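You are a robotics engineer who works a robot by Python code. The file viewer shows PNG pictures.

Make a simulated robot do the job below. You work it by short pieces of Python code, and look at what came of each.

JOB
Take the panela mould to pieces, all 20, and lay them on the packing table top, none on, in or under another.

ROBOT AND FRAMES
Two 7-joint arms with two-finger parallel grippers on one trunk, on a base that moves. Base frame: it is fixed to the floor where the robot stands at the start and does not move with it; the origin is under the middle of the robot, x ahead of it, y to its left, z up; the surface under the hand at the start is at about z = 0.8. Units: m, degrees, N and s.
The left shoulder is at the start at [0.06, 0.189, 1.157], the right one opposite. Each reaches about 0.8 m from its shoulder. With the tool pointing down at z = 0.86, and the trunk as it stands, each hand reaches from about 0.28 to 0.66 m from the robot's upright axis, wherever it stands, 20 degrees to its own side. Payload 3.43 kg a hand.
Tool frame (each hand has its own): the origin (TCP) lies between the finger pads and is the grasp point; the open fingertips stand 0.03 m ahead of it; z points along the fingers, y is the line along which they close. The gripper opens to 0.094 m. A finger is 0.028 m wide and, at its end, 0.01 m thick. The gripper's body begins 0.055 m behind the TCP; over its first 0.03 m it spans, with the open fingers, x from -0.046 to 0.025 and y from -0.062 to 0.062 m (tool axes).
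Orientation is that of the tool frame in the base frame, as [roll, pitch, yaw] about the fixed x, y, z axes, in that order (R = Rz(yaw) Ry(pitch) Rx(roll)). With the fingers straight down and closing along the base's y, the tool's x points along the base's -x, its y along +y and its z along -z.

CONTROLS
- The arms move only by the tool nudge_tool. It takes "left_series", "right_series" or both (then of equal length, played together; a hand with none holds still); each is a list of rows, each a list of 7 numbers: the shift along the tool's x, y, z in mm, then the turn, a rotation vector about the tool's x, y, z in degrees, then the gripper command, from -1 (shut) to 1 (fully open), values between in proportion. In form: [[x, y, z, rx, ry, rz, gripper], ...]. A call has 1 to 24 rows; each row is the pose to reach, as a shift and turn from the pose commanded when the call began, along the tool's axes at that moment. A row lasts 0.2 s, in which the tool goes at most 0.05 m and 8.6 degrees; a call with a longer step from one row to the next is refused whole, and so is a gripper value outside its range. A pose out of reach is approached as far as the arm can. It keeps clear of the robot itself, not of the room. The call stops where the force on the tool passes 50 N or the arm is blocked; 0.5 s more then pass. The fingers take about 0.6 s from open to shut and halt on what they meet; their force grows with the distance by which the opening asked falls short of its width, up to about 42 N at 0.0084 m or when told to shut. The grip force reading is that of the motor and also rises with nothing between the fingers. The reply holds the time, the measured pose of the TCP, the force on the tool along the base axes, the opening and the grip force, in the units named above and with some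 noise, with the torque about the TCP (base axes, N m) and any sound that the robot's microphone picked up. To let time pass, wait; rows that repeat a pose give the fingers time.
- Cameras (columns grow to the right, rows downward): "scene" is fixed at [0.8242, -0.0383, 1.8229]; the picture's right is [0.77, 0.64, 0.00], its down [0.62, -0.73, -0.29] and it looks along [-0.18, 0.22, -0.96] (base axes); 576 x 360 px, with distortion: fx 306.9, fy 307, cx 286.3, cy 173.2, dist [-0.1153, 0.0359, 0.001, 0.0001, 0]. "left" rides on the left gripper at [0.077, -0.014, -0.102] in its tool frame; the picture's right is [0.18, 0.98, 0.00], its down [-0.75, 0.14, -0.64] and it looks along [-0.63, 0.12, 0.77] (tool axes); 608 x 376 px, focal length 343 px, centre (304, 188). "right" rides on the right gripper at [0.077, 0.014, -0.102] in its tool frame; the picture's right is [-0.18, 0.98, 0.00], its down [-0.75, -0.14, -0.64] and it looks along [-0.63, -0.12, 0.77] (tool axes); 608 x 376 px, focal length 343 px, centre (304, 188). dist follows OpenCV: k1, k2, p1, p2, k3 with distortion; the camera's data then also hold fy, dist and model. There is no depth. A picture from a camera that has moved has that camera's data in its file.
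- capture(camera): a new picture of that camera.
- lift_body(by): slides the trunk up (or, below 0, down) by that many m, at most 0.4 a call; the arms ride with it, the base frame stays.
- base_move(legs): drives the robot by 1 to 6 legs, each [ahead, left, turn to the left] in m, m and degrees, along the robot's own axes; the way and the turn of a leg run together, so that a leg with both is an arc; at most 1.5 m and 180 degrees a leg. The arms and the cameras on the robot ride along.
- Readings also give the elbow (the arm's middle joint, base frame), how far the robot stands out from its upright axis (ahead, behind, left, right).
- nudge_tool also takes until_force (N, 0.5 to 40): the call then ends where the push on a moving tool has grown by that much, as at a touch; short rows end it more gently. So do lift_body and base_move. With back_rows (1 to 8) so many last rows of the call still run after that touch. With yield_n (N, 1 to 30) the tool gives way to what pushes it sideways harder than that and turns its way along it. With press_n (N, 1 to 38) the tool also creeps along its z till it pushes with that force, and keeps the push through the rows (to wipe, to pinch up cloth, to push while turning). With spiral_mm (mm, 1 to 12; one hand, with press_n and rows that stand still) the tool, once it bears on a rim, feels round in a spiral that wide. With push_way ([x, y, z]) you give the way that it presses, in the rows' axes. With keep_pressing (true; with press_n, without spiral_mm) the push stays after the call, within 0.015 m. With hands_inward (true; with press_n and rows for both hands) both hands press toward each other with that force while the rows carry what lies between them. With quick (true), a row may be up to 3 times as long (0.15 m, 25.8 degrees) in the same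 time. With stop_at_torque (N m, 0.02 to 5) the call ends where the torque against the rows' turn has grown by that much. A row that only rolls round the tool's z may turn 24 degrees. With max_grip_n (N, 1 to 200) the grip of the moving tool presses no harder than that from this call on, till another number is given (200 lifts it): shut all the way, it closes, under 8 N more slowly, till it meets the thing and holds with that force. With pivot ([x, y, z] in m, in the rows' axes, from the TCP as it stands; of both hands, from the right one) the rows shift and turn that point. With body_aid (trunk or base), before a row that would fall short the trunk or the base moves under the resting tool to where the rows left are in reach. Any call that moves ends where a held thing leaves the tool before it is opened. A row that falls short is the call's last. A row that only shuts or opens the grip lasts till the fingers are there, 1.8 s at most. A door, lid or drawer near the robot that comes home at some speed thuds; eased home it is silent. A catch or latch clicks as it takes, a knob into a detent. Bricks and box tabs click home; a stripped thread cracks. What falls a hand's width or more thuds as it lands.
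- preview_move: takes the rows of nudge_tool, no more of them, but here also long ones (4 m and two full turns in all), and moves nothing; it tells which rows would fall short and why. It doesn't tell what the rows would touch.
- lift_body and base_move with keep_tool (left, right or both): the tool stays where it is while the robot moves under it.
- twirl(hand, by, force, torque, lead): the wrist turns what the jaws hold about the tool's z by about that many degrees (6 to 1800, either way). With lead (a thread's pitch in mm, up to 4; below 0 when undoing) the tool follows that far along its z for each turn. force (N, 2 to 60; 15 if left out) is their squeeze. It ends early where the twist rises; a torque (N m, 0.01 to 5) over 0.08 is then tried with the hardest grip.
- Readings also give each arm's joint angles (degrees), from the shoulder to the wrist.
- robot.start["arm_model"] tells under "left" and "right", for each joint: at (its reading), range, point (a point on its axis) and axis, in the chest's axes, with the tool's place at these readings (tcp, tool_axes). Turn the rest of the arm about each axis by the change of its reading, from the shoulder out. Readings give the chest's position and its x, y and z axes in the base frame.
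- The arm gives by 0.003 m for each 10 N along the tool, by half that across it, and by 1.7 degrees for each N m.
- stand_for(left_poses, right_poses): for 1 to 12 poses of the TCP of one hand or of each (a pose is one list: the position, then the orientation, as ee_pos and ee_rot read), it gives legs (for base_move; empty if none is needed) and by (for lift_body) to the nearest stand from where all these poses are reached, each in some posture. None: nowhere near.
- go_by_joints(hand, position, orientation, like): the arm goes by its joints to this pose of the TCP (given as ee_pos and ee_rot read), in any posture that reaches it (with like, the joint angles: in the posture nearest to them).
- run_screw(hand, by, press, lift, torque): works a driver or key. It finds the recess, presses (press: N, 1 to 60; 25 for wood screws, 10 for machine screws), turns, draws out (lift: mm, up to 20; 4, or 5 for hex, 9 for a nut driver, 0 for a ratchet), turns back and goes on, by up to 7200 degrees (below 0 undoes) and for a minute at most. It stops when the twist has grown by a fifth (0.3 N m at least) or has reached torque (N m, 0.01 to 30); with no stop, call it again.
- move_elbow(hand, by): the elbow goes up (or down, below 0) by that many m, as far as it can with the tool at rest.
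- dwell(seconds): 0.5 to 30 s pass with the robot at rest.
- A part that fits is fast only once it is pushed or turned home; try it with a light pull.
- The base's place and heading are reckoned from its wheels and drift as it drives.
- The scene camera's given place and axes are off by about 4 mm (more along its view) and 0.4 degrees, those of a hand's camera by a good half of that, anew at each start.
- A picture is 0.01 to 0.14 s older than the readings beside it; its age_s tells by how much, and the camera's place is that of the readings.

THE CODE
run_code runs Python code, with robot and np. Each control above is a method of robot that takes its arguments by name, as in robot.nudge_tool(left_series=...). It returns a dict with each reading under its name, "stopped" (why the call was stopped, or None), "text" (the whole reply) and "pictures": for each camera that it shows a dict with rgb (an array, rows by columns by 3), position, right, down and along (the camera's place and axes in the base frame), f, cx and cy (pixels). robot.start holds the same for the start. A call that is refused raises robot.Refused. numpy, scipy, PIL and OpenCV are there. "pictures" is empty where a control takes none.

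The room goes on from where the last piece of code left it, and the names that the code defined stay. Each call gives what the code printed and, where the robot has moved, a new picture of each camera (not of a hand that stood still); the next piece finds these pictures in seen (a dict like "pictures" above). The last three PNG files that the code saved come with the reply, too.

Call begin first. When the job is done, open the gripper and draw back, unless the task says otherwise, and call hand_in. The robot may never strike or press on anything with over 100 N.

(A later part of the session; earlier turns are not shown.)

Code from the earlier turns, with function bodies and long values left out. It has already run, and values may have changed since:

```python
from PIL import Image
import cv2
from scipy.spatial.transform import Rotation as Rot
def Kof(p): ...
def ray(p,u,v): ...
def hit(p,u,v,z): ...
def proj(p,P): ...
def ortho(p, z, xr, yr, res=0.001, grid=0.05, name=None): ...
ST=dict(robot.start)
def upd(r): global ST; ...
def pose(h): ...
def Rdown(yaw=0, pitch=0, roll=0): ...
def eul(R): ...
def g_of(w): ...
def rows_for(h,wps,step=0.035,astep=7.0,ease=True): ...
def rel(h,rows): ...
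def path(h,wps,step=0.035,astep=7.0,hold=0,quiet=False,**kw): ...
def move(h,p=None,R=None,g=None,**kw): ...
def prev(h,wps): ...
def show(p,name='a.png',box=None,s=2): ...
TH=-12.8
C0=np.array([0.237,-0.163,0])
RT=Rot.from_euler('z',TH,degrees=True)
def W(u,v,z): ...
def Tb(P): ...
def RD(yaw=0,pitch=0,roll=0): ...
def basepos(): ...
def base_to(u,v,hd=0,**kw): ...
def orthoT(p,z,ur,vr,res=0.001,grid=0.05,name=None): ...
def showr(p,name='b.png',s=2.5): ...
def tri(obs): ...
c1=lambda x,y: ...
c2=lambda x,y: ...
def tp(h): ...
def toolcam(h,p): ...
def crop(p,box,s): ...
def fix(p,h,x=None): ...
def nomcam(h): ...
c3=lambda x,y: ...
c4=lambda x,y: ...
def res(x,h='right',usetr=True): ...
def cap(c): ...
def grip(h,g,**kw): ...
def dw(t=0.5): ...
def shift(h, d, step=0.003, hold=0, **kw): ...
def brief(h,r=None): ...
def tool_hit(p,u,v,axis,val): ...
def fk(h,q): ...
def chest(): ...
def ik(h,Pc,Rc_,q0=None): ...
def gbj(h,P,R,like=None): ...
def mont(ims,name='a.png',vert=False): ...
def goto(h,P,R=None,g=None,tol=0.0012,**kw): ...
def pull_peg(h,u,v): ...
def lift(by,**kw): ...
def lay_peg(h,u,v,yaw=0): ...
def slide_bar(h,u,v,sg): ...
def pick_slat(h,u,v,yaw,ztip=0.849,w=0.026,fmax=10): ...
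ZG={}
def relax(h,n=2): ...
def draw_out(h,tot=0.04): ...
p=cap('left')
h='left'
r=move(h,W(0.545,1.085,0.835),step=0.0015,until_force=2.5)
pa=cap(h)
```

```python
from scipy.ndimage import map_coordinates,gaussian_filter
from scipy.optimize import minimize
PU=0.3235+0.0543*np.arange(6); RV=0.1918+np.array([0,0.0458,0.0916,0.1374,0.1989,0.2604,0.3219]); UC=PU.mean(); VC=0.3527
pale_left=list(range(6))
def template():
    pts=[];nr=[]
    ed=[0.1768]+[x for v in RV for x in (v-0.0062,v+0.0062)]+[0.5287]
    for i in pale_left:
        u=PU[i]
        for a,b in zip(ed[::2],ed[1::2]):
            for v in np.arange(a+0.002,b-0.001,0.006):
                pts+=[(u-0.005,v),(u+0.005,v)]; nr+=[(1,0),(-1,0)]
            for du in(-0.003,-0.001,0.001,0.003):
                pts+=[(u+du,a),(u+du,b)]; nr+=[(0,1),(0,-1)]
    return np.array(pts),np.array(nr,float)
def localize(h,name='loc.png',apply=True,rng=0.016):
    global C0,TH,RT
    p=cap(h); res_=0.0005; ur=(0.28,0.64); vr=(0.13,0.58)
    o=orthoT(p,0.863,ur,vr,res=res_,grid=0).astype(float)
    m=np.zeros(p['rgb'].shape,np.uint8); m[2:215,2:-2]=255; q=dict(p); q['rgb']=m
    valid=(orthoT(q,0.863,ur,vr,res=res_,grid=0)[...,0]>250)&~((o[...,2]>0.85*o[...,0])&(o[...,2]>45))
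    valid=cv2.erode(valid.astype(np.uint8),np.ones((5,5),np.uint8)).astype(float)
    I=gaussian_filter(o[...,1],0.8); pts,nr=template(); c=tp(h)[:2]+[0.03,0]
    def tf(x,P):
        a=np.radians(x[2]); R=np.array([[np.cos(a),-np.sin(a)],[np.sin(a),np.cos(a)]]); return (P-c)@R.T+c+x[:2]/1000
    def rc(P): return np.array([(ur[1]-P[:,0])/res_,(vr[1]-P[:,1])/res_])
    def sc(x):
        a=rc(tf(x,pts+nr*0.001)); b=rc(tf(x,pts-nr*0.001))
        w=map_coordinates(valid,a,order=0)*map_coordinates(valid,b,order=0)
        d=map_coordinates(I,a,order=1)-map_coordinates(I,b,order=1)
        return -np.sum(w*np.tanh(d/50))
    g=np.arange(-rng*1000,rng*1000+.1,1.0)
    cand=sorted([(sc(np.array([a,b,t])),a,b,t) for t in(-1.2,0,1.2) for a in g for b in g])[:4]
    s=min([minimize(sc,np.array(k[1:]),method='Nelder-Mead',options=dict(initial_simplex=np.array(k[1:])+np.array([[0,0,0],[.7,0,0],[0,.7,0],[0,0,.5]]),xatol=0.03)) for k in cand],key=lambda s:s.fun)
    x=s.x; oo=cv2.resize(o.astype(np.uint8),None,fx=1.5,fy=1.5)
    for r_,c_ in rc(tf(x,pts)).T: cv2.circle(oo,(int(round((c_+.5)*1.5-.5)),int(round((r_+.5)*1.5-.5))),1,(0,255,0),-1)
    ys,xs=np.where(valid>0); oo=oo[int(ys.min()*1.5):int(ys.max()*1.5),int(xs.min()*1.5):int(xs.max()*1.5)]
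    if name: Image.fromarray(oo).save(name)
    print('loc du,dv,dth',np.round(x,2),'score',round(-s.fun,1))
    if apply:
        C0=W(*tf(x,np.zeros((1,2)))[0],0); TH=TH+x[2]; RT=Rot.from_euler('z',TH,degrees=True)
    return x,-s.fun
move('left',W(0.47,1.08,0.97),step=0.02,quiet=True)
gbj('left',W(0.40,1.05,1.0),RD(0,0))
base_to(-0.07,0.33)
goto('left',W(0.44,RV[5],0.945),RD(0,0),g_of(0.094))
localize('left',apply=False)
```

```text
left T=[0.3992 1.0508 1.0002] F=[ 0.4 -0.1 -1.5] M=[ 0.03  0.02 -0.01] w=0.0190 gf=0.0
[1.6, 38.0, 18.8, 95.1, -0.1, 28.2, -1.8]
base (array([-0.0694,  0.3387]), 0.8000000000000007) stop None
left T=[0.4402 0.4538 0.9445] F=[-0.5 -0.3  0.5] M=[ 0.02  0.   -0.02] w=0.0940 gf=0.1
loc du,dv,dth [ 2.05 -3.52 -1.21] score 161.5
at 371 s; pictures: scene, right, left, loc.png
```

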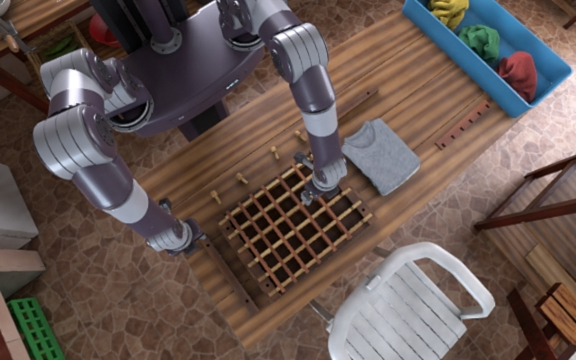

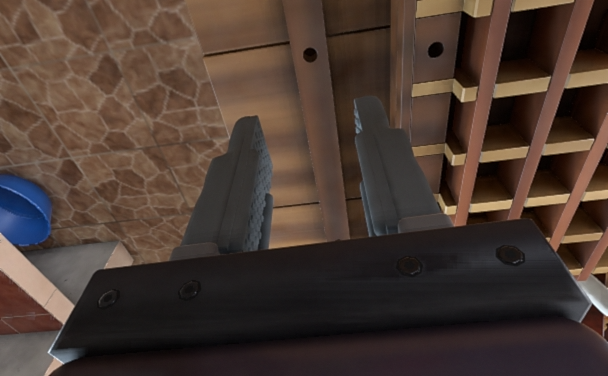

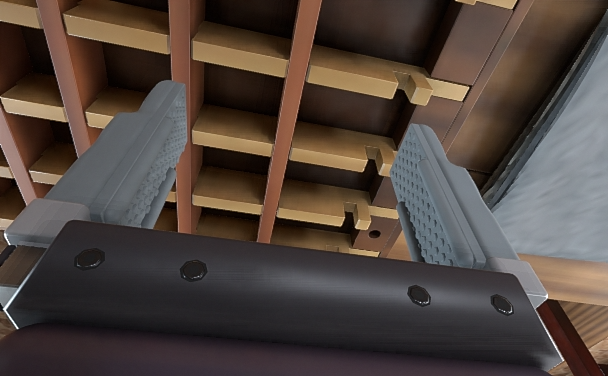

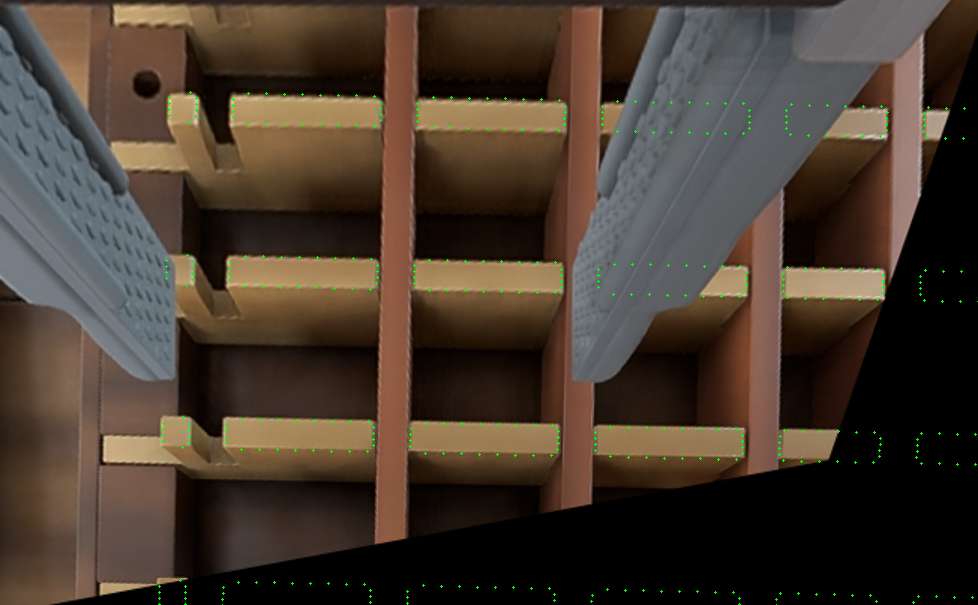

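```python
class Halt(Exception): pass
def need(c,msg):
    if not c: raise Halt(msg)
def lay_flat(h,uc,v,yaw):
    R=RD(yaw,0,-45 if yaw>0 else 45); ut=uc-0.015; bu=basepos()[0][0]
    zt=0.8+(ZG[h]-0.829)*0.707+0.0035
    r=move(h,W(min(ut,bu+0.48),v,0.99),RD(yaw,0),step=0.02,astep=6,quiet=True); need(not r['stopped'] and 'out of reach' not in r['text'],'pre')
    gbj(h,W(min(ut,bu+0.55),v,0.97),R); need(0.006<ST[h+'_grip_width']<0.012,'lost')
    r=goto(h,W(ut,v,0.88),R,step=0.015); need(not r['stopped'] and np.linalg.norm(tp(h)-[ut,v,0.88])<0.005,'hover')
    r=move(h,W(ut,v,zt+0.011),R,step=0.008,until_force=5,quiet=True); need(not r['stopped'],'early touch')
    r=move(h,W(ut,v,zt-0.006),R,step=0.0015,until_force=2.5); need(r['stopped'] and tp(h)[2]<zt+0.006,'touch')
    grip(h,g_of(0.019)); P=tp(h)
    r=path(h,[(W(P[0]-0.006,P[1],0.837),None,None),(W(P[0]-0.032,P[1],0.836),None,None)],step=0.002,until_force=5)
    need(not r['stopped'],'retreat'); p=cap(h)
    move(h,W(P[0]-0.04,P[1],0.88),step=0.01,quiet=True)
    move(h,W(min(ut-0.03,bu+0.55),v,0.97),step=0.025,quiet=True)
    gbj(h,W(bu+0.45,v-0.02*np.sign(yaw),1.0),RD(0,0))
    return p
def take(h,u,v,yaw,name='loc.png',hov=None):
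    goto(h,W(*(hov or (u-0.02,v)),0.945),RD(0,0),g_of(0.094))
    x,s=localize(h,name); need(s>40 and abs(x[2])<2.5,'loc')
    goto(h,W(u,v,0.905),RD(yaw,0),g_of(0.026),step=0.02)
    r=move(h,W(u,v,0.879),RD(yaw,0),step=0.003,until_force=4,hold=1,quiet=True); need(not r['stopped'],'descent')
    grip(h,-1,max_grip_n=200); ZG[h]=tp(h)[2]; need(0.006<ST[h+'_grip_width']<0.012,'width')
    relax(h); r=shift(h,(0,0,0.006),step=0.001,until_force=8,hold=1); need(not r['stopped'],'pull')
    need(draw_out(h,0.045),'draw')
    dw(1); need(ST[h+'_ft_force'][2]>-2.5,'heavy')
def do_red(k,uc):
    h='left'
    base_to(-0.07,RV[k]-0.12 if RV[k]>0.45 else 0.33)
    take(h,UC,RV[k],0)
    move(h,W(UC-0.03,RV[k]+0.02,0.99),step=0.02,quiet=True)
    base_to(min(-0.07,uc-0.015-0.47),0.86)
    return lay_flat(h,uc,1.085,90)
p=do_red(5,0.49)
```

```text
base (array([-0.0719,  0.3368]), 0.0) stop None
left T=[0.4381 0.4526 0.9444] F=[-0.1  0.2 -0.1] M=[-0.    0.02  0.03] w=0.0940 gf=0.1
loc du,dv,dth [ 1.7  -2.93 -1.17] score 161.0
left T=[0.459  0.4514 0.9049] F=[ 1.3  0.2 -0.2] M=[ 0.02  0.01 -0.04] w=0.0256 gf=0.1
left T=[0.4595 0.4533 0.8792] F=[ 1.3  4.2 -0.3] M=[0.06 0.01 0.02] w=0.0087 gf=42.1
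left T=[0.4594 0.4536 0.8792] F=[-0.5  0.6 -1. ] M=[-0.01 -0.04 -0.11] w=0.0087 gf=41.9
left T=[0.4603 0.4536 0.885 ] F=[ 0.5 -0.6 -0.5] M=[-0.05  0.04 -0.12] w=0.0087 gf=42.1
left T=[0.4601 0.4533 0.8847] F=[ 0.   0.  -0.6] M=[-0.03  0.01  0.04] w=0.0087 gf=41.7
left T=[0.4599 0.4523 0.8927] F=[-1.  -0.2 -0.7] M=[-0.02  0.    0.  ] w=0.0087 gf=41.9
left T=[0.4599 0.4523 0.8927] F=[ 0.4 -0.1 -0.4] M=[0.03 0.01 0.03] w=0.0087 gf=41.8
left T=[0.4591 0.4528 0.8996] F=[-0.2  0.1 -0.8] M=[ 0.02  0.01 -0.03] w=0.0087 gf=41.7
left T=[0.462  0.4538 0.9315] F=[-0.3 -0.1 -0.3] M=[-0.02 -0.   -0.02] w=0.0087 gf=41.8
base (array([-0.0701,  0.8602]), np.float64(0.17064628452796882)) stop None
left T=[0.4753 1.086  0.9698] F=[ 0.1  0.5 -1.1] M=[-0.01 -0.    0.02] w=0.0087 gf=42.0
[5.4, 38.6, 36.4, 95.3, -6.8, -35.3, 91.4]
left T=[0.4745 1.0852 0.8807] F=[-0.2 -0.3 -1. ] M=[0.01 0.   0.02] w=0.0087 gf=41.9
left T=[0.4759 1.0861 0.8389] F=[0.2 0.3 0.2] M=[-0.06 -0.    0.01] w=0.0087 gf=42.4 STOP:stopped in row 10 (left hand): the force on the tool changed by as much as was asked; the commanded pose now l
left T=[0.4761 1.0857 0.8388] F=[ 0.5  0.8 -0.2] M=[ 0.03  0.03 -0.03] w=0.0188 gf=0.3
left T=[0.4421 1.0839 0.8368] F=[ 0.1 -0.3 -0.2] M=[ 0.01 -0.02  0.  ] w=0.0188 gf=0.1
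left T=[0.3797 1.0652 0.9994] F=[-0.1 -0.8  0.4] M=[0.04 0.02 0.01] w=0.0188 gf=0.0
[1.6, 36.8, 20.3, 98.7, -0.4, 24.1, -1.3]
at 418 s; pictures: scene, right, left, loc.png
```

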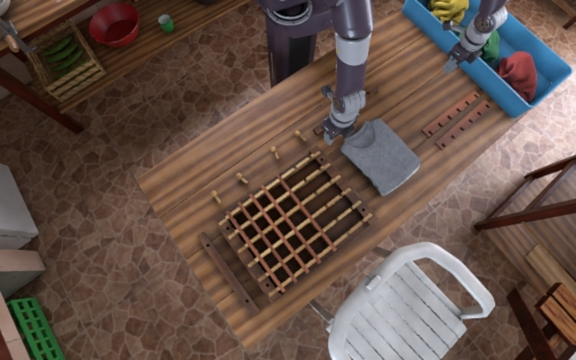

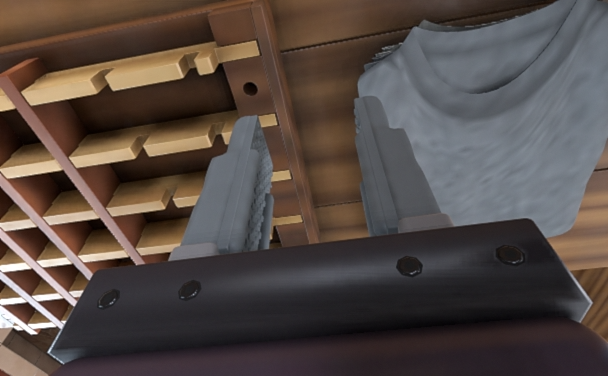

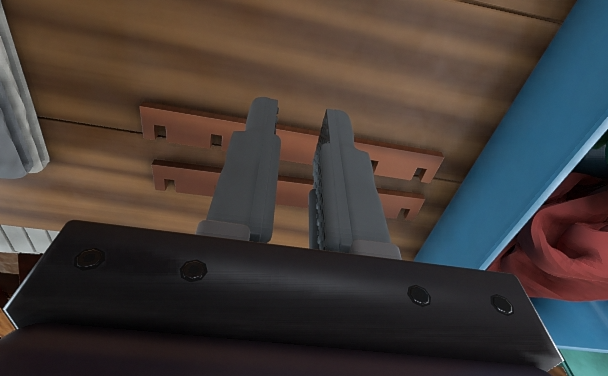

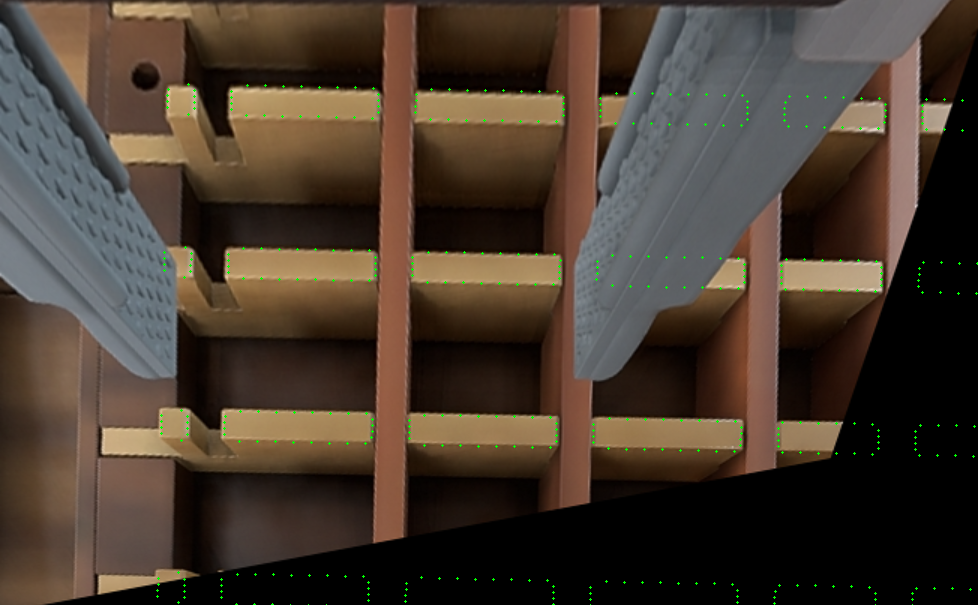

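```python
b=basepos()[0]
move('right',W(b[0]+0.30,b[1]-0.42,1.03),RD(-20,0))
p=do_red(4,0.42)
p=do_red(3,0.35)
```

```text
right T=[0.2301 0.4392 1.0303] F=[-0.1 -0.2  0. ] M=[0.04 0.01 0.04] w=0.0400 gf=0.0
base (array([-0.069 ,  0.3293]), np.float64(-0.029353715472030473)) stop None
left T=[0.4392 0.39   0.9455] F=[-0.7 -0.1 -0.1] M=[ 0.01 -0.01 -0.01] w=0.0940 gf=0.0
loc du,dv,dth [-3.47 -0.96 -0.58] score 187.7
left T=[0.4593 0.3929 0.9055] F=[-0.5  0.6  0.8] M=[0.01 0.02 0.03] w=0.0255 gf=0.0
left T=[0.4601 0.3916 0.8786] F=[-0.3  3.2 -0.6] M=[ 0.11 -0.04  0.15] w=0.0089 gf=42.5
left T=[0.4605 0.3916 0.8786] F=[-0.2  2.1  3. ] M=[ 0.06 -0.06  0.09] w=0.0089 gf=42.1
left T=[0.4608 0.3921 0.8845] F=[-0.   0.1  0.2] M=[0.03 0.01 0.08] w=0.0089 gf=42.1
left T=[0.4608 0.3921 0.8844] F=[ 0.3 -0.3 -1.4] M=[ 0.01 -0.02  0.04] w=0.0089 gf=41.8
left T=[0.4597 0.3925 0.8928] F=[ 0.9 -0.6 -0.5] M=[-0.01 -0.01  0.06] w=0.0089 gf=42.2
left T=[0.4598 0.3925 0.8928] F=[ 0.2 -0.8 -1.4] M=[-0.    0.01  0.06] w=0.0089 gf=41.8
left T=[0.4614 0.3906 0.9007] F=[ 1.2 -0.2  0.4] M=[-0.02  0.    0.01] w=0.0089 gf=42.4
left T=[0.46   0.3916 0.9291] F=[-0.6  0.3 -0.1] M=[-0.01 -0.01  0.01] w=0.0089 gf=41.9
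base (array([-0.0682,  0.8561]), np.float64(0.3555181692898195)) stop None
left T=[0.4052 1.0843 0.97  ] F=[-0.6 -0.2 -1.7] M=[ 0.   -0.01  0.03] w=0.0089 gf=41.8
[7.3, 33.9, 43.3, 105.2, -7.6, -47.2, 89.6]
left T=[0.4046 1.0852 0.8798] F=[ 0.1 -0.8 -1.7] M=[ 0.03  0.02 -0.04] w=0.0089 gf=42.5
left T=[0.4045 1.0845 0.8399] F=[ 0.1 -0.2 -0.7] M=[-0.01  0.01  0.01] w=0.0089 gf=41.8 STOP:stopped in row 9 (left hand): the force on the tool changed by as much as was asked; the commanded pose now li
left T=[0.4042 1.0847 0.84  ] F=[-0.5  0.1 -0.4] M=[0.01 0.01 0.02] w=0.0189 gf=0.2
left T=[0.3736 1.0849 0.8347] F=[1.5 1.1 3.2] M=[-0.   -0.11  0.02] w=0.0187 gf=0.0
left T=[0.3814 1.066  0.9995] F=[-0.2 -0.5 -0.7] M=[-0.    0.01  0.  ] w=0.0189 gf=0.2
[2.0, 39.4, 19.3, 98.0, 0.2, 23.5, -2.8]
base (array([-0.0706,  0.3322]), np.float64(0.9555181692898191)) stop None
left T=[0.4404 0.3285 0.9457] F=[-0.5  1.   0.6] M=[-0.01  0.01 -0.01] w=0.0939 gf=0.0
loc du,dv,dth [-0.06 -1.4   0.23] score 210.6
left T=[0.4596 0.3298 0.9051] F=[ 0.6 -0.   0.1] M=[-0.03 -0.02 -0.03] w=0.0257 gf=0.1
left T=[0.4602 0.3305 0.8789] F=[-0.   6.5 -0.1] M=[ 0.12  0.   -0.04] w=0.0090 gf=41.8
left T=[0.4604 0.3305 0.8789] F=[-0.3  1.2  1. ] M=[-0.01  0.17 -0.06] w=0.0090 gf=42.2
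left T=[0.4611 0.3319 0.8837] F=[-0.1 -0.8  0.8] M=[-0.   -0.06  0.  ] w=0.0090 gf=42.3
left T=[0.4609 0.3319 0.8836] F=[ 0.8  0.3 -0.6] M=[-0.02 -0.01  0.02] w=0.0090 gf=41.4
left T=[0.4601 0.3292 0.8925] F=[ 0.3 -0.8 -1. ] M=[ 0.03 -0.02 -0.01] w=0.0090 gf=42.2
left T=[0.4601 0.3292 0.8924] F=[-1.1  0.1 -0.3] M=[ 0.02 -0.03 -0.02] w=0.0090 gf=42.1
left T=[0.461  0.3308 0.9001] F=[ 0.4 -0.5 -0.3] M=[-0.01 -0.   -0.01] w=0.0090 gf=42.1
left T=[0.4609 0.3302 0.9302] F=[ 0.2 -0.5  0.1] M=[0.   0.02 0.  ] w=0.0090 gf=42.2
base (array([-0.1366,  0.8618]), np.float64(-0.6696832143517639)) stop None
left T=[0.335  1.0858 0.9704] F=[-0.3 -1.2 -0.1] M=[-0.01  0.02  0.03] w=0.0090 gf=42.4
[8.1, 35.3, 44.7, 105.7, -6.8, -50.8, 88.9]
left T=[0.3349 1.0844 0.8791] F=[-0.4  0.2 -0.5] M=[-0.03  0.05  0.02] w=0.0090 gf=42.1
left T=[0.336  1.0844 0.8383] F=[ 0.1 -0.1  0.1] M=[-0.03  0.02  0.  ] w=0.0090 gf=42.2 STOP:stopped in row 11 (left hand): the force on the tool changed by as much as was asked; the commanded pose now l
left T=[0.3359 1.0846 0.8387] F=[-0.3 -0.5  0.6] M=[-0.01 -0.05 -0.02] w=0.0189 gf=0.0
left T=[0.3024 1.0864 0.8358] F=[ 0.5  0.1 -0.6] M=[-0.02  0.01  0.01] w=0.0189 gf=0.0
left T=[0.3133 1.0654 0.9994] F=[-0.4 -0.1 -0.5] M=[-0.01 -0.02  0.01] w=0.0189 gf=0.0
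[2.6, 37.1, 21.7, 99.1, -0.5, 22.0, -1.8]
at 516 s; pictures: scene, right, left, loc.png
```

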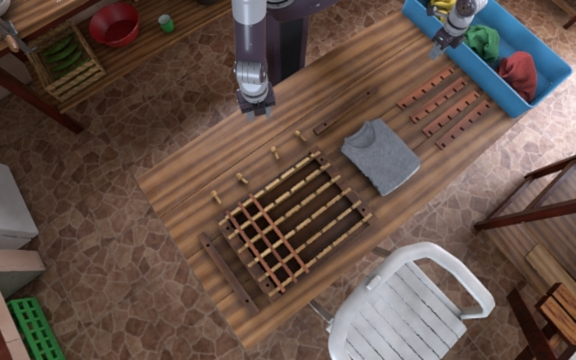

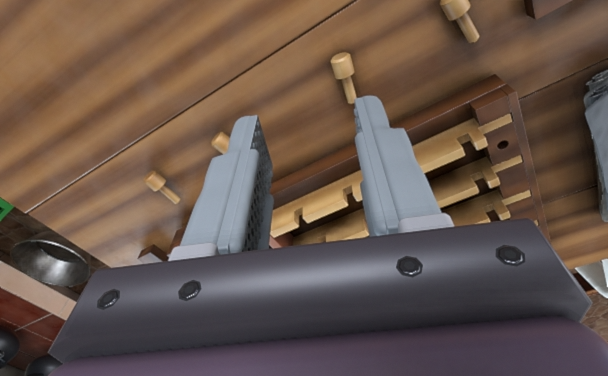

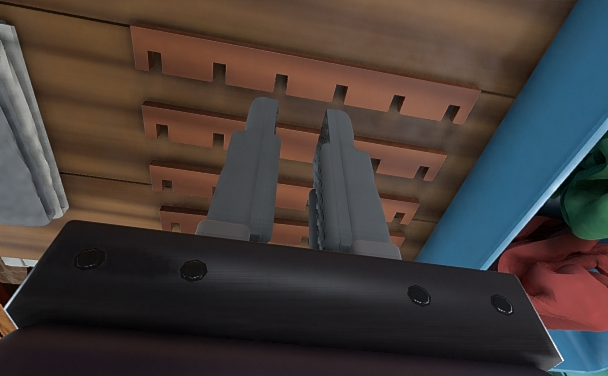

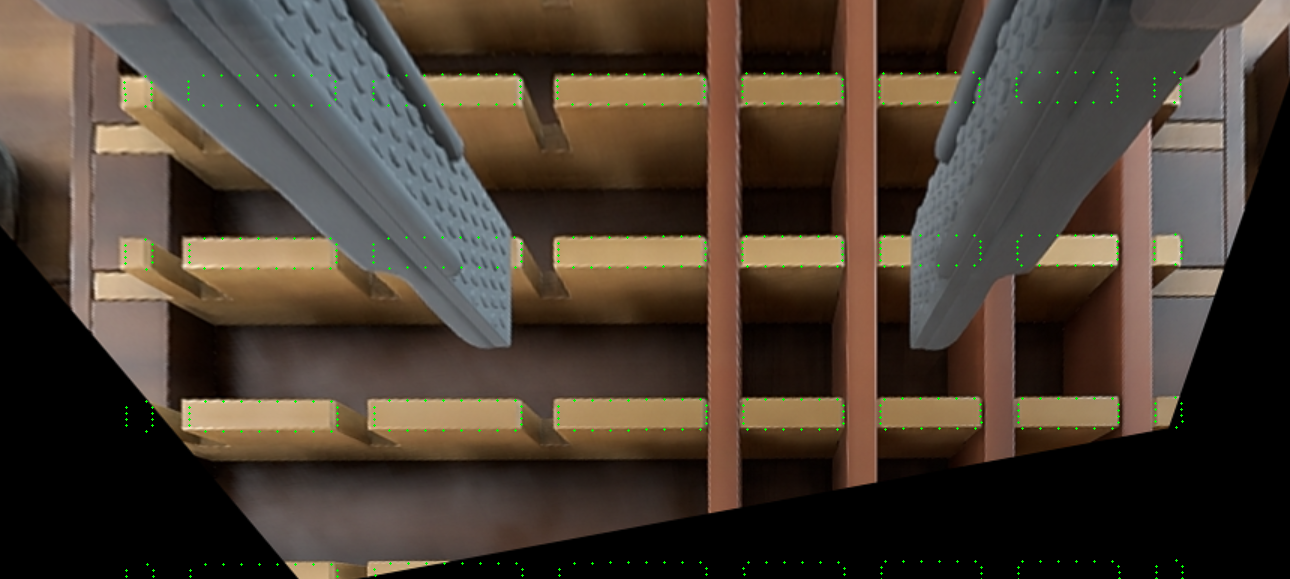

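```python
import inspect
def lay_flat(h,uc,v,yaw):
    R=RD(yaw,0,-45 if yaw>0 else 45); ut=uc-0.015; bu=basepos()[0][0]
    zt=0.8+(ZG[h]-0.829)*0.707+0.0035
    r=move(h,W(min(ut,bu+0.48),v,0.99),RD(yaw,0),step=0.02,astep=6,quiet=True); need(not r['stopped'] and 'out of reach' not in r['text'],'pre')
    gbj(h,W(min(ut,bu+0.55),v,0.97),R); need(0.006<ST[h+'_grip_width']<0.012,'lost')
    r=move(h,W(ut,v,0.88),R,step=0.01,until_force=5,hold=1); need(not r['stopped'] and np.linalg.norm(tp(h)-[ut,v,0.88])<0.006,'hover')
    r=move(h,W(ut,v,zt+0.011),R,step=0.008,until_force=5,quiet=True); need(not r['stopped'],'early touch')
    r=move(h,W(ut,v,zt-0.006),R,step=0.0015,until_force=2.5); need(r['stopped'] and tp(h)[2]<zt+0.006,'touch')
    grip(h,g_of(0.019)); P=tp(h)
    r=path(h,[(W(P[0]-0.006,P[1],0.8385),None,None),(W(P[0]-0.032,P[1],0.838),None,None)],step=0.002,until_force=5)
    need(not r['stopped'],'retreat'); p=cap(h)
    move(h,W(P[0]-0.04,P[1],0.88),step=0.01,quiet=True)
    move(h,W(min(ut-0.03,bu+0.55),v,0.97),step=0.025,quiet=True)
    gbj(h,W(bu+0.45,v-0.02*np.sign(yaw),1.0),RD(0,0))
    return p
def do_red(k,uc,v=1.09):
    h='left'
    if basepos()[0][0]<-0.15: base_to(-0.15,0.5)
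    base_to(-0.07,0.34)
    take(h,UC,RV[k]+0.0007,0,hov=(UC-0.02,RV[k]+0.015))
    move(h,W(UC-0.03,RV[k]+0.02,0.99),step=0.02,quiet=True)
    move(h,W(UC-0.07,0.5,0.99),step=0.025,quiet=True)
    base_to(min(-0.07,uc-0.015-0.47),0.86)
    return lay_flat(h,uc,v,90)
p=do_red(2,0.28)
p=do_red(1,0.21)
```

```text
base (array([-0.0663,  0.3381]), np.float64(-0.7696832143517636)) stop None
left T=[0.4414 0.2994 0.9443] F=[-0.4  0.3  0.5] M=[-0.04  0.05 -0.02] w=0.0938 gf=0.0
loc du,dv,dth [-2.84 -5.33 -0.46] score 195.8
left T=[0.4593 0.2852 0.9049] F=[ 0.1  0.  -0.5] M=[ 0.01  0.01 -0.03] w=0.0256 gf=0.0
left T=[0.4596 0.2844 0.878 ] F=[-0.   0.4  0. ] M=[ 0.03 -0.07  0.07] w=0.0090 gf=41.8
left T=[0.46   0.2841 0.8781] F=[-0.7  0.5  0. ] M=[ 0.01 -0.08  0.05] w=0.0090 gf=42.4
left T=[0.4586 0.2831 0.8841] F=[ 0.2  3.7 -1.7] M=[ 0.09 -0.01  0.07] w=0.0090 gf=41.7
left T=[0.4615 0.2838 0.886 ] F=[ 0.5  1.4 -1. ] M=[ 0.04 -0.03  0.02] w=0.0090 gf=41.7
left T=[0.4598 0.2836 0.8926] F=[-0.3  1.3 -1.5] M=[0.07 0.03 0.05] w=0.0090 gf=41.4
left T=[0.4598 0.2836 0.8925] F=[-0.1  0.1  1.1] M=[0.03 0.01 0.02] w=0.0090 gf=42.3
left T=[0.4602 0.2841 0.8998] F=[-0.   1.2 -0.8] M=[-0.02 -0.01  0.01] w=0.0090 gf=41.8
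left T=[0.4598 0.2841 0.9319] F=[-0.1  0.2 -0.6] M=[ 0.    0.   -0.02] w=0.0090 gf=41.5
base (array([-0.2073,  0.855 ]), np.float64(-0.3086087659608854)) stop None
left T=[0.2662 1.0919 0.9696] F=[-0.3 -0.4 -0.2] M=[-0.    0.01 -0.03] w=0.0090 gf=41.8
[11.4, 0.4, 92.4, 70.4, 162.4, 28.6, -82.3]
left T=[0.2654 1.0924 0.9102] F=[-0.1 -0.5 -0.5] M=[-0.03 -0.01  0.01] w=0.0090 gf=42.1 | left hand out of reach, approached as far as the arm can: row 7 (row 7: joint 3, 5 at its end (1 is at the shoulder); short by 0.011 m and 1.0 degrees)
Traceback (most recent call last):
  File "code55", line 27, in <module>
    p=do_red(2,0.28)
  File "code55", line 26, in do_red
    return lay_flat(h,uc,v,90)
  File "code55", line 8, in lay_flat
    r=move(h,W(ut,v,0.88),R,step=0.01,until_force=5,hold=1); need(not r['stopped'] and np.linalg.norm(tp(h)-[ut,v,0.88])<0.006,'hover')
                                                             ~~~~^^^^^^^^^^^^^^^^^^^^^^^^^^^^^^^^^^^^^^^^^^^^^^^^^^^^^^^^^^^^^^^^^^^^^^
  File "code53", line 4, in need
    if not c: raise Halt(msg)
              ^^^^^^^^^^^^^^^
Halt: hover
at 557 s; pictures: scene, right, left, loc.png
```

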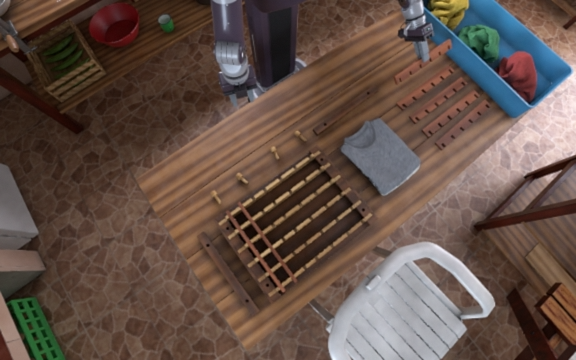

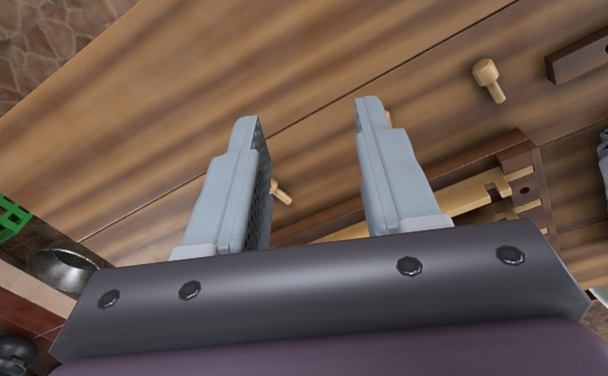

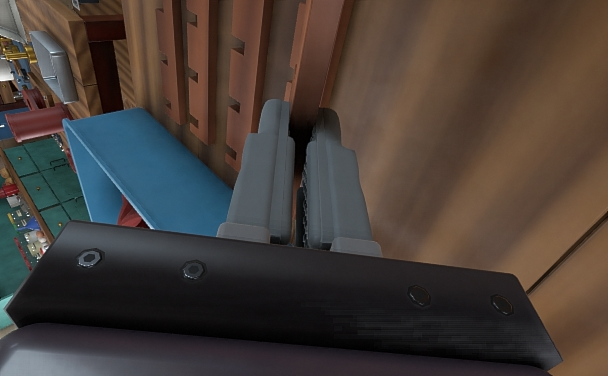

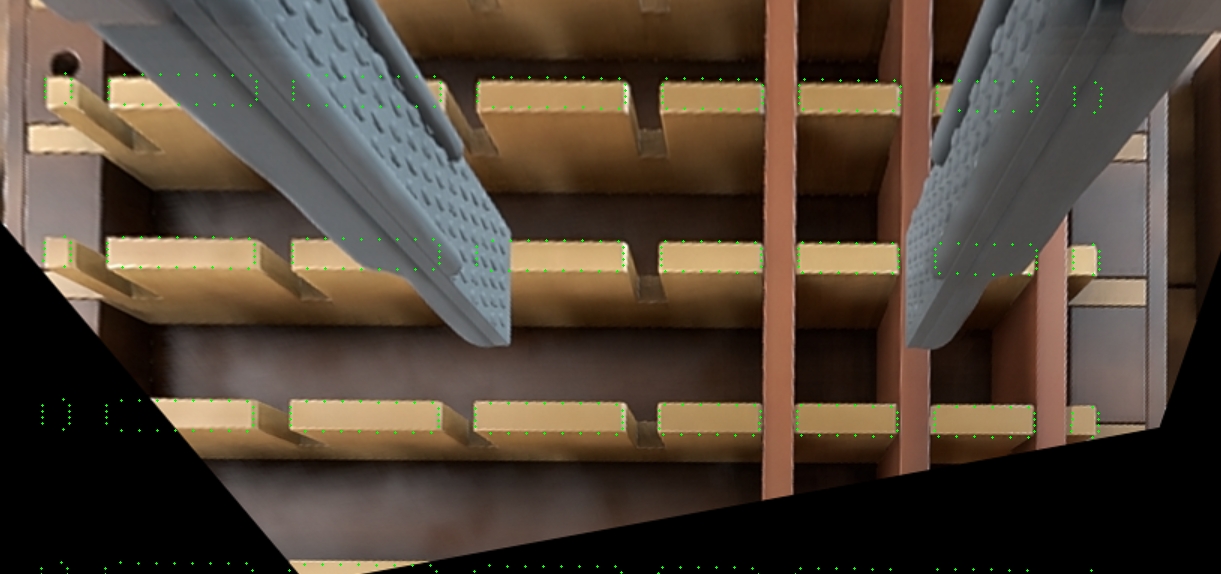

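```python
h='left'
c,Rc=chest(); print(ST['chest position'], ik(h,Rc.inv().apply(W(0.265,1.09,0.97)-c),Rc.inv()*RD(90,0,-45)))
def gbj(h,P,R,lean=None):
    c,Rc=chest(); Pc=Rc.inv().apply(P-c); Rr=Rc.inv()*R
    lean=(R.apply([0,0,1])[2]>-0.9) if lean is None else lean
    best=None
    for j7 in (-90,0,90):
        q,e=ik(h,Pc,Rr,[0,35,42,104,0,-45,j7] if lean else [0,40,18,95,0,28,j7])
        if e<1 and abs(q[4])<60 and (best is None or abs(q[6]-ST[h+'_joint angles'][6])<abs(best[6]-ST[h+'_joint angles'][6])): best=q
    need(best is not None,'no ik')
    r=upd(robot.go_by_joints(hand=h,position=[float(x) for x in P],orientation=[float(x) for x in eul(R)],like=[float(x) for x in best])); brief(h,r); print(best,ST[h+'_joint angles']); return r
move(h,W(0.29,1.06,1.02),step=0.02); print(ST['left_joint angles'])
gbj(h,W(0.29,1.06,1.02),RD(90,0,-45))
```

```text
[0.2404, 0.7239, 1.248] (array([ 11.,   1.,  92.,  70., 164.,  29., -83.]), 0.2)
left T=[0.2889 1.0596 1.0223] F=[ 0.4 -0.5 -0.2] M=[0.   0.   0.02] w=0.0090 gf=42.4
[4.8, -12.5, 93.3, 70.4, 164.1, 16.4, -78.2]
Traceback (most recent call last):
  File "code56", line 14, in <module>
    gbj(h,W(0.29,1.06,1.02),RD(90,0,-45))
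    ~~~^^^^^^^^^^^^^^^^^^^^^^^^^^^^^^^^^^
  File "code56", line 12, in gbj
    r=upd(robot.go_by_joints(hand=h,position=[float(x) for x in P],orientation=[float(x) for x in eul(R)],like=[float(x) for x in best])); brief(h,r); print(best,ST[h+'_joint angles']); return r
          ~~~~~~~~~~~~~~~~~~^^^^^^^^^^^^^^^^^^^^^^^^^^^^^^^^^^^^^^^^^^^^^^^^^^^^^^^^^^^^^^^^^^^^^^^^^^^^^^^^^^^^^^^^^^^^^^^^^^^^^^^^^^^^
Refused: it found no way there; nothing moved
at 559 s; pictures: scene, left
```

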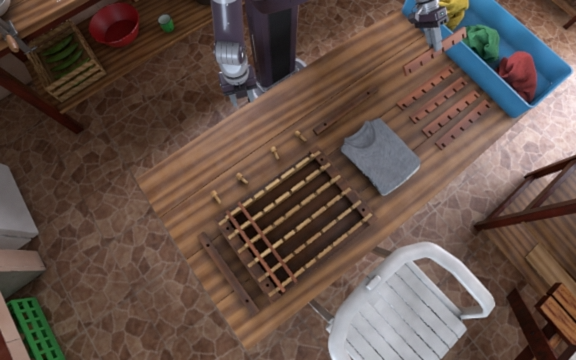

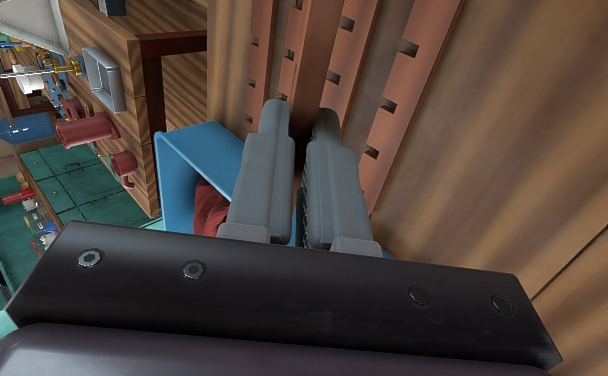

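```python
move(h,W(0.29,1.10,1.0),RD(90,0,-48),step=0.02); print(ST['left_joint angles'])
for P,R in [(W(0.265,1.07,1.0),RD(90,0)),(W(0.265,1.06,0.99),RD(90,0,-45))]:
    try: gbj(h,P,R); break
    except robot.Refused as e: print(e)
```

```text
left T=[0.2886 1.1004 0.9998] F=[-0.4 -0.  -0.2] M=[0.03 0.01 0.02] w=0.0090 gf=42.0
[11.8, -4.0, 91.8, 69.5, 162.0, 26.4, -81.4]
it found no way there; nothing moved
it found no way there; nothing moved
at 560 s; pictures: scene, left
```

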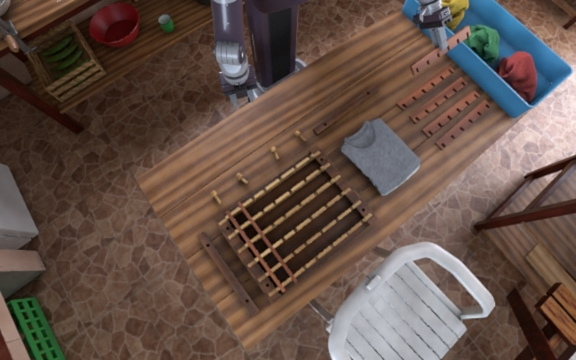

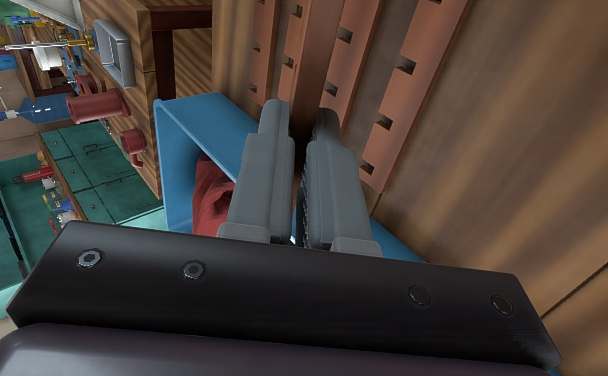

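```python
q0=np.array(ST['left_joint angles']); c,Rc=chest()
for q1 in ([8,35,45,105,-7,-50,89],[4,40,20,97,0,25,86]):
    o=[]
    for s in np.linspace(0,1,9):
        P,R=fk(h,q0+(np.array(q1)-q0)*s); R=Rc*R; o.append(np.r_[Tb(c+Rc.apply(P)),R.apply([1,0,0])[2]])
    print(np.array(o))
prev(h,[(W(0.29,1.11,1.02),RD(90,-8,-30),None),(W(0.29,1.11,1.02),RD(90,-8,-10),None),(W(0.28,1.09,1.01),RD(90,0,0),None)])
```

```text
[[ 0.2886  1.0993  1.0007 -0.0086]
 [ 0.2484  1.0784  0.9619  0.0769]
 [ 0.2052  1.0823  0.9348  0.0504]
 [ 0.1738  1.1049  0.9214 -0.0708]
 [ 0.1641  1.134   0.9196 -0.2254]
 [ 0.1777  1.1549  0.9248 -0.3401]
 [ 0.2078  1.1552  0.9325 -0.3573]
 [ 0.2412  1.1283  0.9403 -0.2459]
 [ 0.2628  1.0758  0.9492 -0.003 ]]
[[ 0.2886  1.0993  1.0007 -0.0086]
 [ 0.2972  1.065   1.0046  0.1256]
 [ 0.2952  1.0361  1.0039  0.241 ]
 [ 0.2852  1.0161  0.9996  0.3231]
 [ 0.2707  1.0069  0.9932  0.3588]
 [ 0.2556  1.009   0.9861  0.3398]
 [ 0.2439  1.0212  0.9798  0.2658]
 [ 0.2388  1.0412  0.9754  0.1466]
 [ 0.2422  1.0651  0.9736  0.0012]]
every row is in reach
at 560 s; pictures: scene
```

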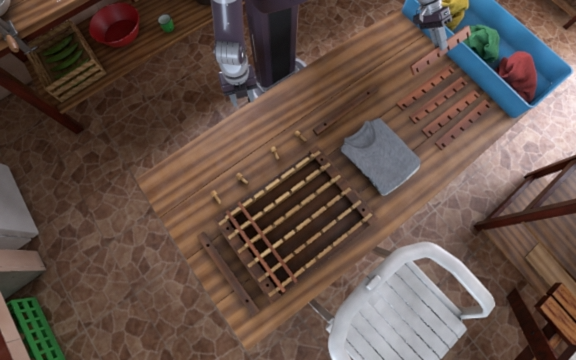

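```python
path(h,[(W(0.29,1.10,1.035),RD(90,-8,-40),None),(W(0.29,1.10,1.035),RD(90,-8,-10),None),(W(0.28,1.08,1.01),RD(90,0,0),None)],step=0.02,astep=3)
print(ST['left_joint angles'])
if abs(ST['left_joint angles'][4])<20: p=lay_flat(h,0.28,1.09,90)
```

```text
left T=[0.2817 1.0796 1.0089] F=[-0.6  0.2 -0.6] M=[-0.03 -0.01  0.  ] w=0.0090 gf=42.0
[5.5, 52.1, -7.9, 105.6, 0.3, 30.4, 84.8]
Traceback (most recent call last):
  File "code59", line 4, in <module>
    if abs(ST['left_joint angles'][4])<20: p=lay_flat(h,0.28,1.09,90)
                                             ~~~~~~~~^^^^^^^^^^^^^^^^
  File "code55", line 7, in lay_flat
    gbj(h,W(min(ut,bu+0.55),v,0.97),R); need(0.006<ST[h+'_grip_width']<0.012,'lost')
    ~~~^^^^^^^^^^^^^^^^^^^^^^^^^^^^^^^
  File "code56", line 12, in gbj
    r=upd(robot.go_by_joints(hand=h,position=[float(x) for x in P],orientation=[float(x) for x in eul(R)],like=[float(x) for x in best])); brief(h,r); print(best,ST[h+'_joint angles']); return r
          ~~~~~~~~~~~~~~~~~~^^^^^^^^^^^^^^^^^^^^^^^^^^^^^^^^^^^^^^^^^^^^^^^^^^^^^^^^^^^^^^^^^^^^^^^^^^^^^^^^^^^^^^^^^^^^^^^^^^^^^^^^^^^^
Refused: it found no way there; nothing moved
at 565 s; pictures: scene, left
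```

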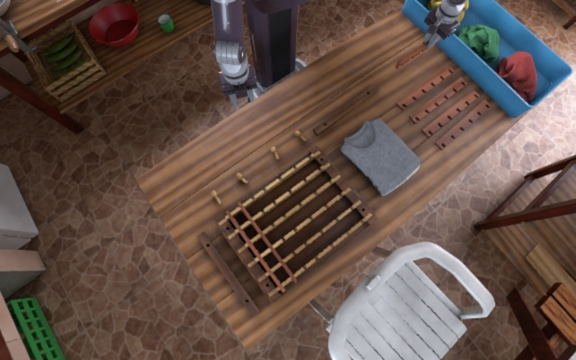

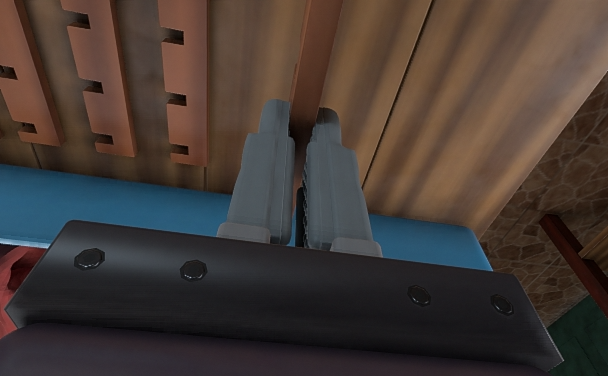

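```python
def best_ik(h,P,R):
    c,Rc=chest(); Pc=Rc.inv().apply(P-c); Rr=Rc.inv()*R
    lean=(R.apply([0,0,1])[2]>-0.9); best=None
    for j7 in (-90,0,90):
        q,e=ik(h,Pc,Rr,[0,35,42,104,0,-45,j7] if lean else [0,40,18,95,0,28,j7])
        if e<1 and abs(q[4])<60 and (best is None or abs(q[6]-ST[h+'_joint angles'][6])<abs(best[6]-ST[h+'_joint angles'][6])): best=q
    return best
def sag(h,q1):
    q0=np.array(ST[h+'_joint angles']); c,Rc=chest()
    return np.array([(c+Rc.apply(fk(h,q0+(np.array(q1)-q0)*s)[0]))[2] for s in np.linspace(0,1,7)])
print(ST['left_joint angles'],ST['chest position'])
for P in [(0.265,1.09,0.97),(0.265,1.08,0.95),(0.31,1.08,0.96)]:
    q=best_ik(h,W(*P),RD(90,0,-45)); print(P,q,sag(h,q))
for P in [(0.31,1.07,0.96),(0.265,1.07,0.95)]:
    try: gbj(h,W(*P),RD(90,0,-45)); break
    except robot.Refused as e: print(e)
```

```text
[7.3, 52.1, -5.8, 108.6, 0.5, 24.9, 82.5] [0.2403, 0.7239, 1.2439]
(0.265, 1.09, 0.97) [ 11.  31.  45. 106. -10. -47.  90.] [0.9913 0.9776 0.9679 0.9621 0.9604 0.9627 0.9689]
(0.265, 1.08, 0.95) [  9.  34.  47. 103.  -8. -49.  89.] [0.9913 0.9737 0.9602 0.951  0.9462 0.9457 0.9496]
(0.31, 1.08, 0.96) [  8.  39.  38. 101.  -8. -42.  91.] [0.9913 0.9758 0.9639 0.9557 0.9512 0.9503 0.9531]
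left T=[0.3091 1.0693 0.9596] F=[ 0.7  0.3 -1.6] M=[0.05 0.   0.04] w=0.0090 gf=41.8
[  6.  38.  38. 100.  -6. -42.  91.] [5.5, 38.5, 34.3, 104.4, -5.4, -42.2, 90.3]
at 567 s; pictures: scene, left
```

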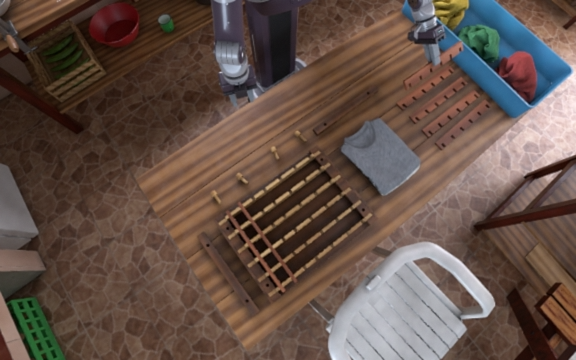

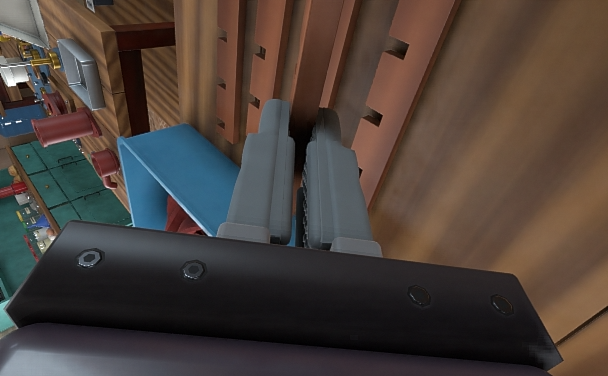

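```python
def gbj_any(h,Ps,R):
    for P in Ps:
        try: return gbj(h,W(*P),R)
        except robot.Refused as e: print('refused',P,e)
    raise Halt('no joint way')
def set_down(h,uc,v,yaw):
    R=RD(yaw,0,-45 if yaw>0 else 45); ut=uc-0.015; bu=basepos()[0][0]
    zt=0.8+(ZG[h]-0.829)*0.707+0.0035
    need(0.006<ST[h+'_grip_width']<0.012,'lost'); need(abs(ST[h+'_joint angles'][4])<70,'flipped')
    move(h,W(ut,v,0.955),R,step=0.015,quiet=True)
    r=move(h,W(ut,v,0.88),R,step=0.01,until_force=5,hold=1); need(not r['stopped'] and np.linalg.norm(tp(h)-[ut,v,0.88])<0.006,'hover')
    r=move(h,W(ut,v,zt+0.011),R,step=0.008,until_force=5,quiet=True); need(not r['stopped'],'early touch')
    r=move(h,W(ut,v,zt-0.006),R,step=0.0015,until_force=2.5); need(r['stopped'] and tp(h)[2]<zt+0.006,'touch')
    grip(h,g_of(0.019)); P=tp(h)
    r=path(h,[(W(P[0]-0.006,P[1],0.8385),None,None),(W(P[0]-0.032,P[1],0.838),None,None)],step=0.002,until_force=5)
    need(not r['stopped'],'retreat'); p=cap(h)
    move(h,W(P[0]-0.04,P[1],0.88),step=0.01,quiet=True)
    move(h,W(bu+0.52,v,0.97),step=0.025,quiet=True)
    vv=v-0.02*np.sign(yaw)
    gbj_any(h,[(bu+0.45,vv,1.0),(bu+0.49,vv,0.99),(bu+0.42,vv,0.98)],RD(0,0))
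    return p
def lay_flat(h,uc,v,yaw):
    R=RD(yaw,0,-45 if yaw>0 else 45); bu=basepos()[0][0]; vv=v-0.02*np.sign(yaw)
    r=move(h,W(bu+0.47,vv,0.99),RD(yaw,0),step=0.02,astep=6,quiet=True); need(not r['stopped'] and 'out of reach' not in r['text'],'pre')
    gbj_any(h,[(bu+0.52,vv,0.965),(bu+0.55,vv,0.96),(bu+0.5,vv,0.96)],R)
    return set_down(h,uc,v,yaw)
p=set_down('left',0.28,1.09,90)
```

```text
left T=[0.268  1.0919 0.8786] F=[-1.1 -0.2 -0.7] M=[ 0.02 -0.    0.02] w=0.0090 gf=42.4
left T=[0.265  1.0897 0.8384] F=[-0.4  1.2 -0.2] M=[ 0.08  0.02 -0.01] w=0.0090 gf=41.7 STOP:stopped in row 10 (left hand): the force on the tool changed by as much as was asked; the commanded pose now l
left T=[0.2649 1.0897 0.8387] F=[-0.1  0.7 -0.5] M=[-0.01  0.02  0.01] w=0.0189 gf=0.7
left T=[0.2322 1.0893 0.8391] F=[-0.1  0.3 -0.6] M=[0.02 0.03 0.01] w=0.0189 gf=0.1
left T=[0.2426 1.0702 1.0002] F=[ 0.4 -0.5  0.1] M=[ 0.03  0.01 -0.02] w=0.0189 gf=0.0
[  5.  40.  10. 106.   0.  24.  -4.] [4.5, 36.8, 15.3, 103.0, -0.1, 24.9, -4.1]
at 585 s; pictures: scene, left
```

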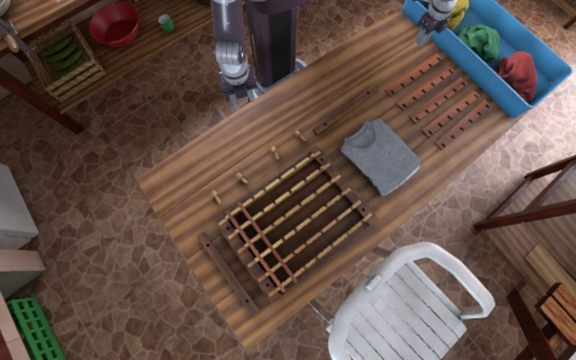

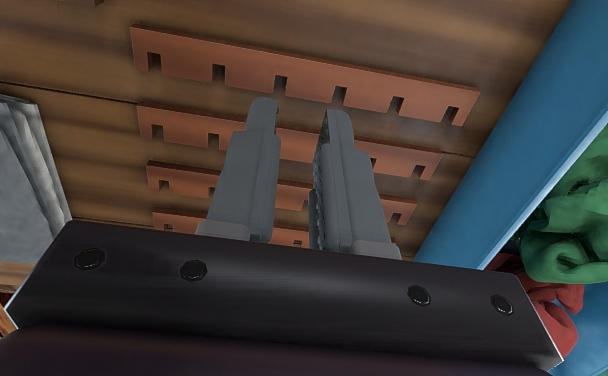

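```python
p=do_red(1,0.21)
```

```text
base (array([-0.1494,  0.4917]), np.float64(-0.6086087659608861)) stop None
base (array([-0.0678,  0.3408]), np.float64(-0.5086087659608864)) stop None
left T=[0.4402 0.2531 0.9464] F=[-0.5 -1.2  0.4] M=[-0.   -0.02  0.01] w=0.0940 gf=0.1
loc du,dv,dth [-1.07 -1.12 -0.11] score 179.2
left T=[0.461  0.2385 0.9055] F=[-0.7  0.2 -1.1] M=[-0.03 -0.01 -0.03] w=0.0260 gf=0.1
left T=[0.4571 0.2379 0.8793] F=[-1.1  1.9  1.3] M=[ 0.09 -0.05  0.02] w=0.0089 gf=42.2
left T=[0.4567 0.2369 0.8802] F=[0.2 0.9 0.7] M=[ 0.02 -0.03 -0.01] w=0.0089 gf=42.6
left T=[0.4559 0.2392 0.8856] F=[0.1 0.  0.3] M=[-0.05 -0.02  0.  ] w=0.0089 gf=41.9
left T=[0.4559 0.2392 0.8856] F=[ 0.3 -0.2 -0.9] M=[-0.01 -0.08 -0.01] w=0.0089 gf=41.6
left T=[0.4552 0.2387 0.8936] F=[ 0.7 -0.5 -0.5] M=[-0.01 -0.02 -0.01] w=0.0089 gf=41.8
left T=[0.4553 0.2386 0.8936] F=[-0.8 -0.5 -2.4] M=[ 0.01  0.01 -0.01] w=0.0089 gf=42.0
left T=[0.4553 0.2387 0.9011] F=[ 0.6 -0.3 -0.7] M=[ 0.02  0.01 -0.01] w=0.0089 gf=42.4
left T=[0.4556 0.2401 0.9305] F=[-0.4  0.2 -1.1] M=[ 0.04  0.04 -0.01] w=0.0089 gf=42.2
base (array([-0.2799,  0.8622]), np.float64(-0.19942426809509506)) stop None
left T=[0.2405 1.0714 0.9649] F=[ 0.7  0.5 -0.7] M=[ 0.01 -0.01 -0.04] w=0.0089 gf=41.9
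[  4.  36.  38. 101.  -4. -41.  91.] [4.1, 36.1, 37.8, 102.1, -4.0, -40.9, 90.6]
left T=[0.1974 1.0887 0.8801] F=[-0.3  0.7 -1. ] M=[-0.03  0.01 -0.02] w=0.0089 gf=42.1
left T=[0.1961 1.0901 0.8389] F=[-0.1  0.4 -0.8] M=[-0.    0.01  0.02] w=0.0089 gf=42.0 STOP:stopped in row 10 (left hand): the force on the tool changed by as much as was asked; the commanded pose now l
left T=[0.1962 1.0904 0.8391] F=[ 0.1  0.3 -0.9] M=[ 0.01 -0.01  0.  ] w=0.0191 gf=0.1
left T=[0.1639 1.0908 0.8386] F=[-0.3 -0.2  0. ] M=[ 0.02 -0.01  0.  ] w=0.0191 gf=0.1
left T=[0.1687 1.0702 1.0007] F=[0.2 0.4 0.4] M=[-0.02 -0.01  0.  ] w=0.0191 gf=0.1
[  3.  40.  10. 106.   0.  24.  -3.] [3.2, 36.0, 16.9, 102.6, -0.3, 24.4, -2.7]
at 643 s; pictures: scene, right, left, loc.png
```

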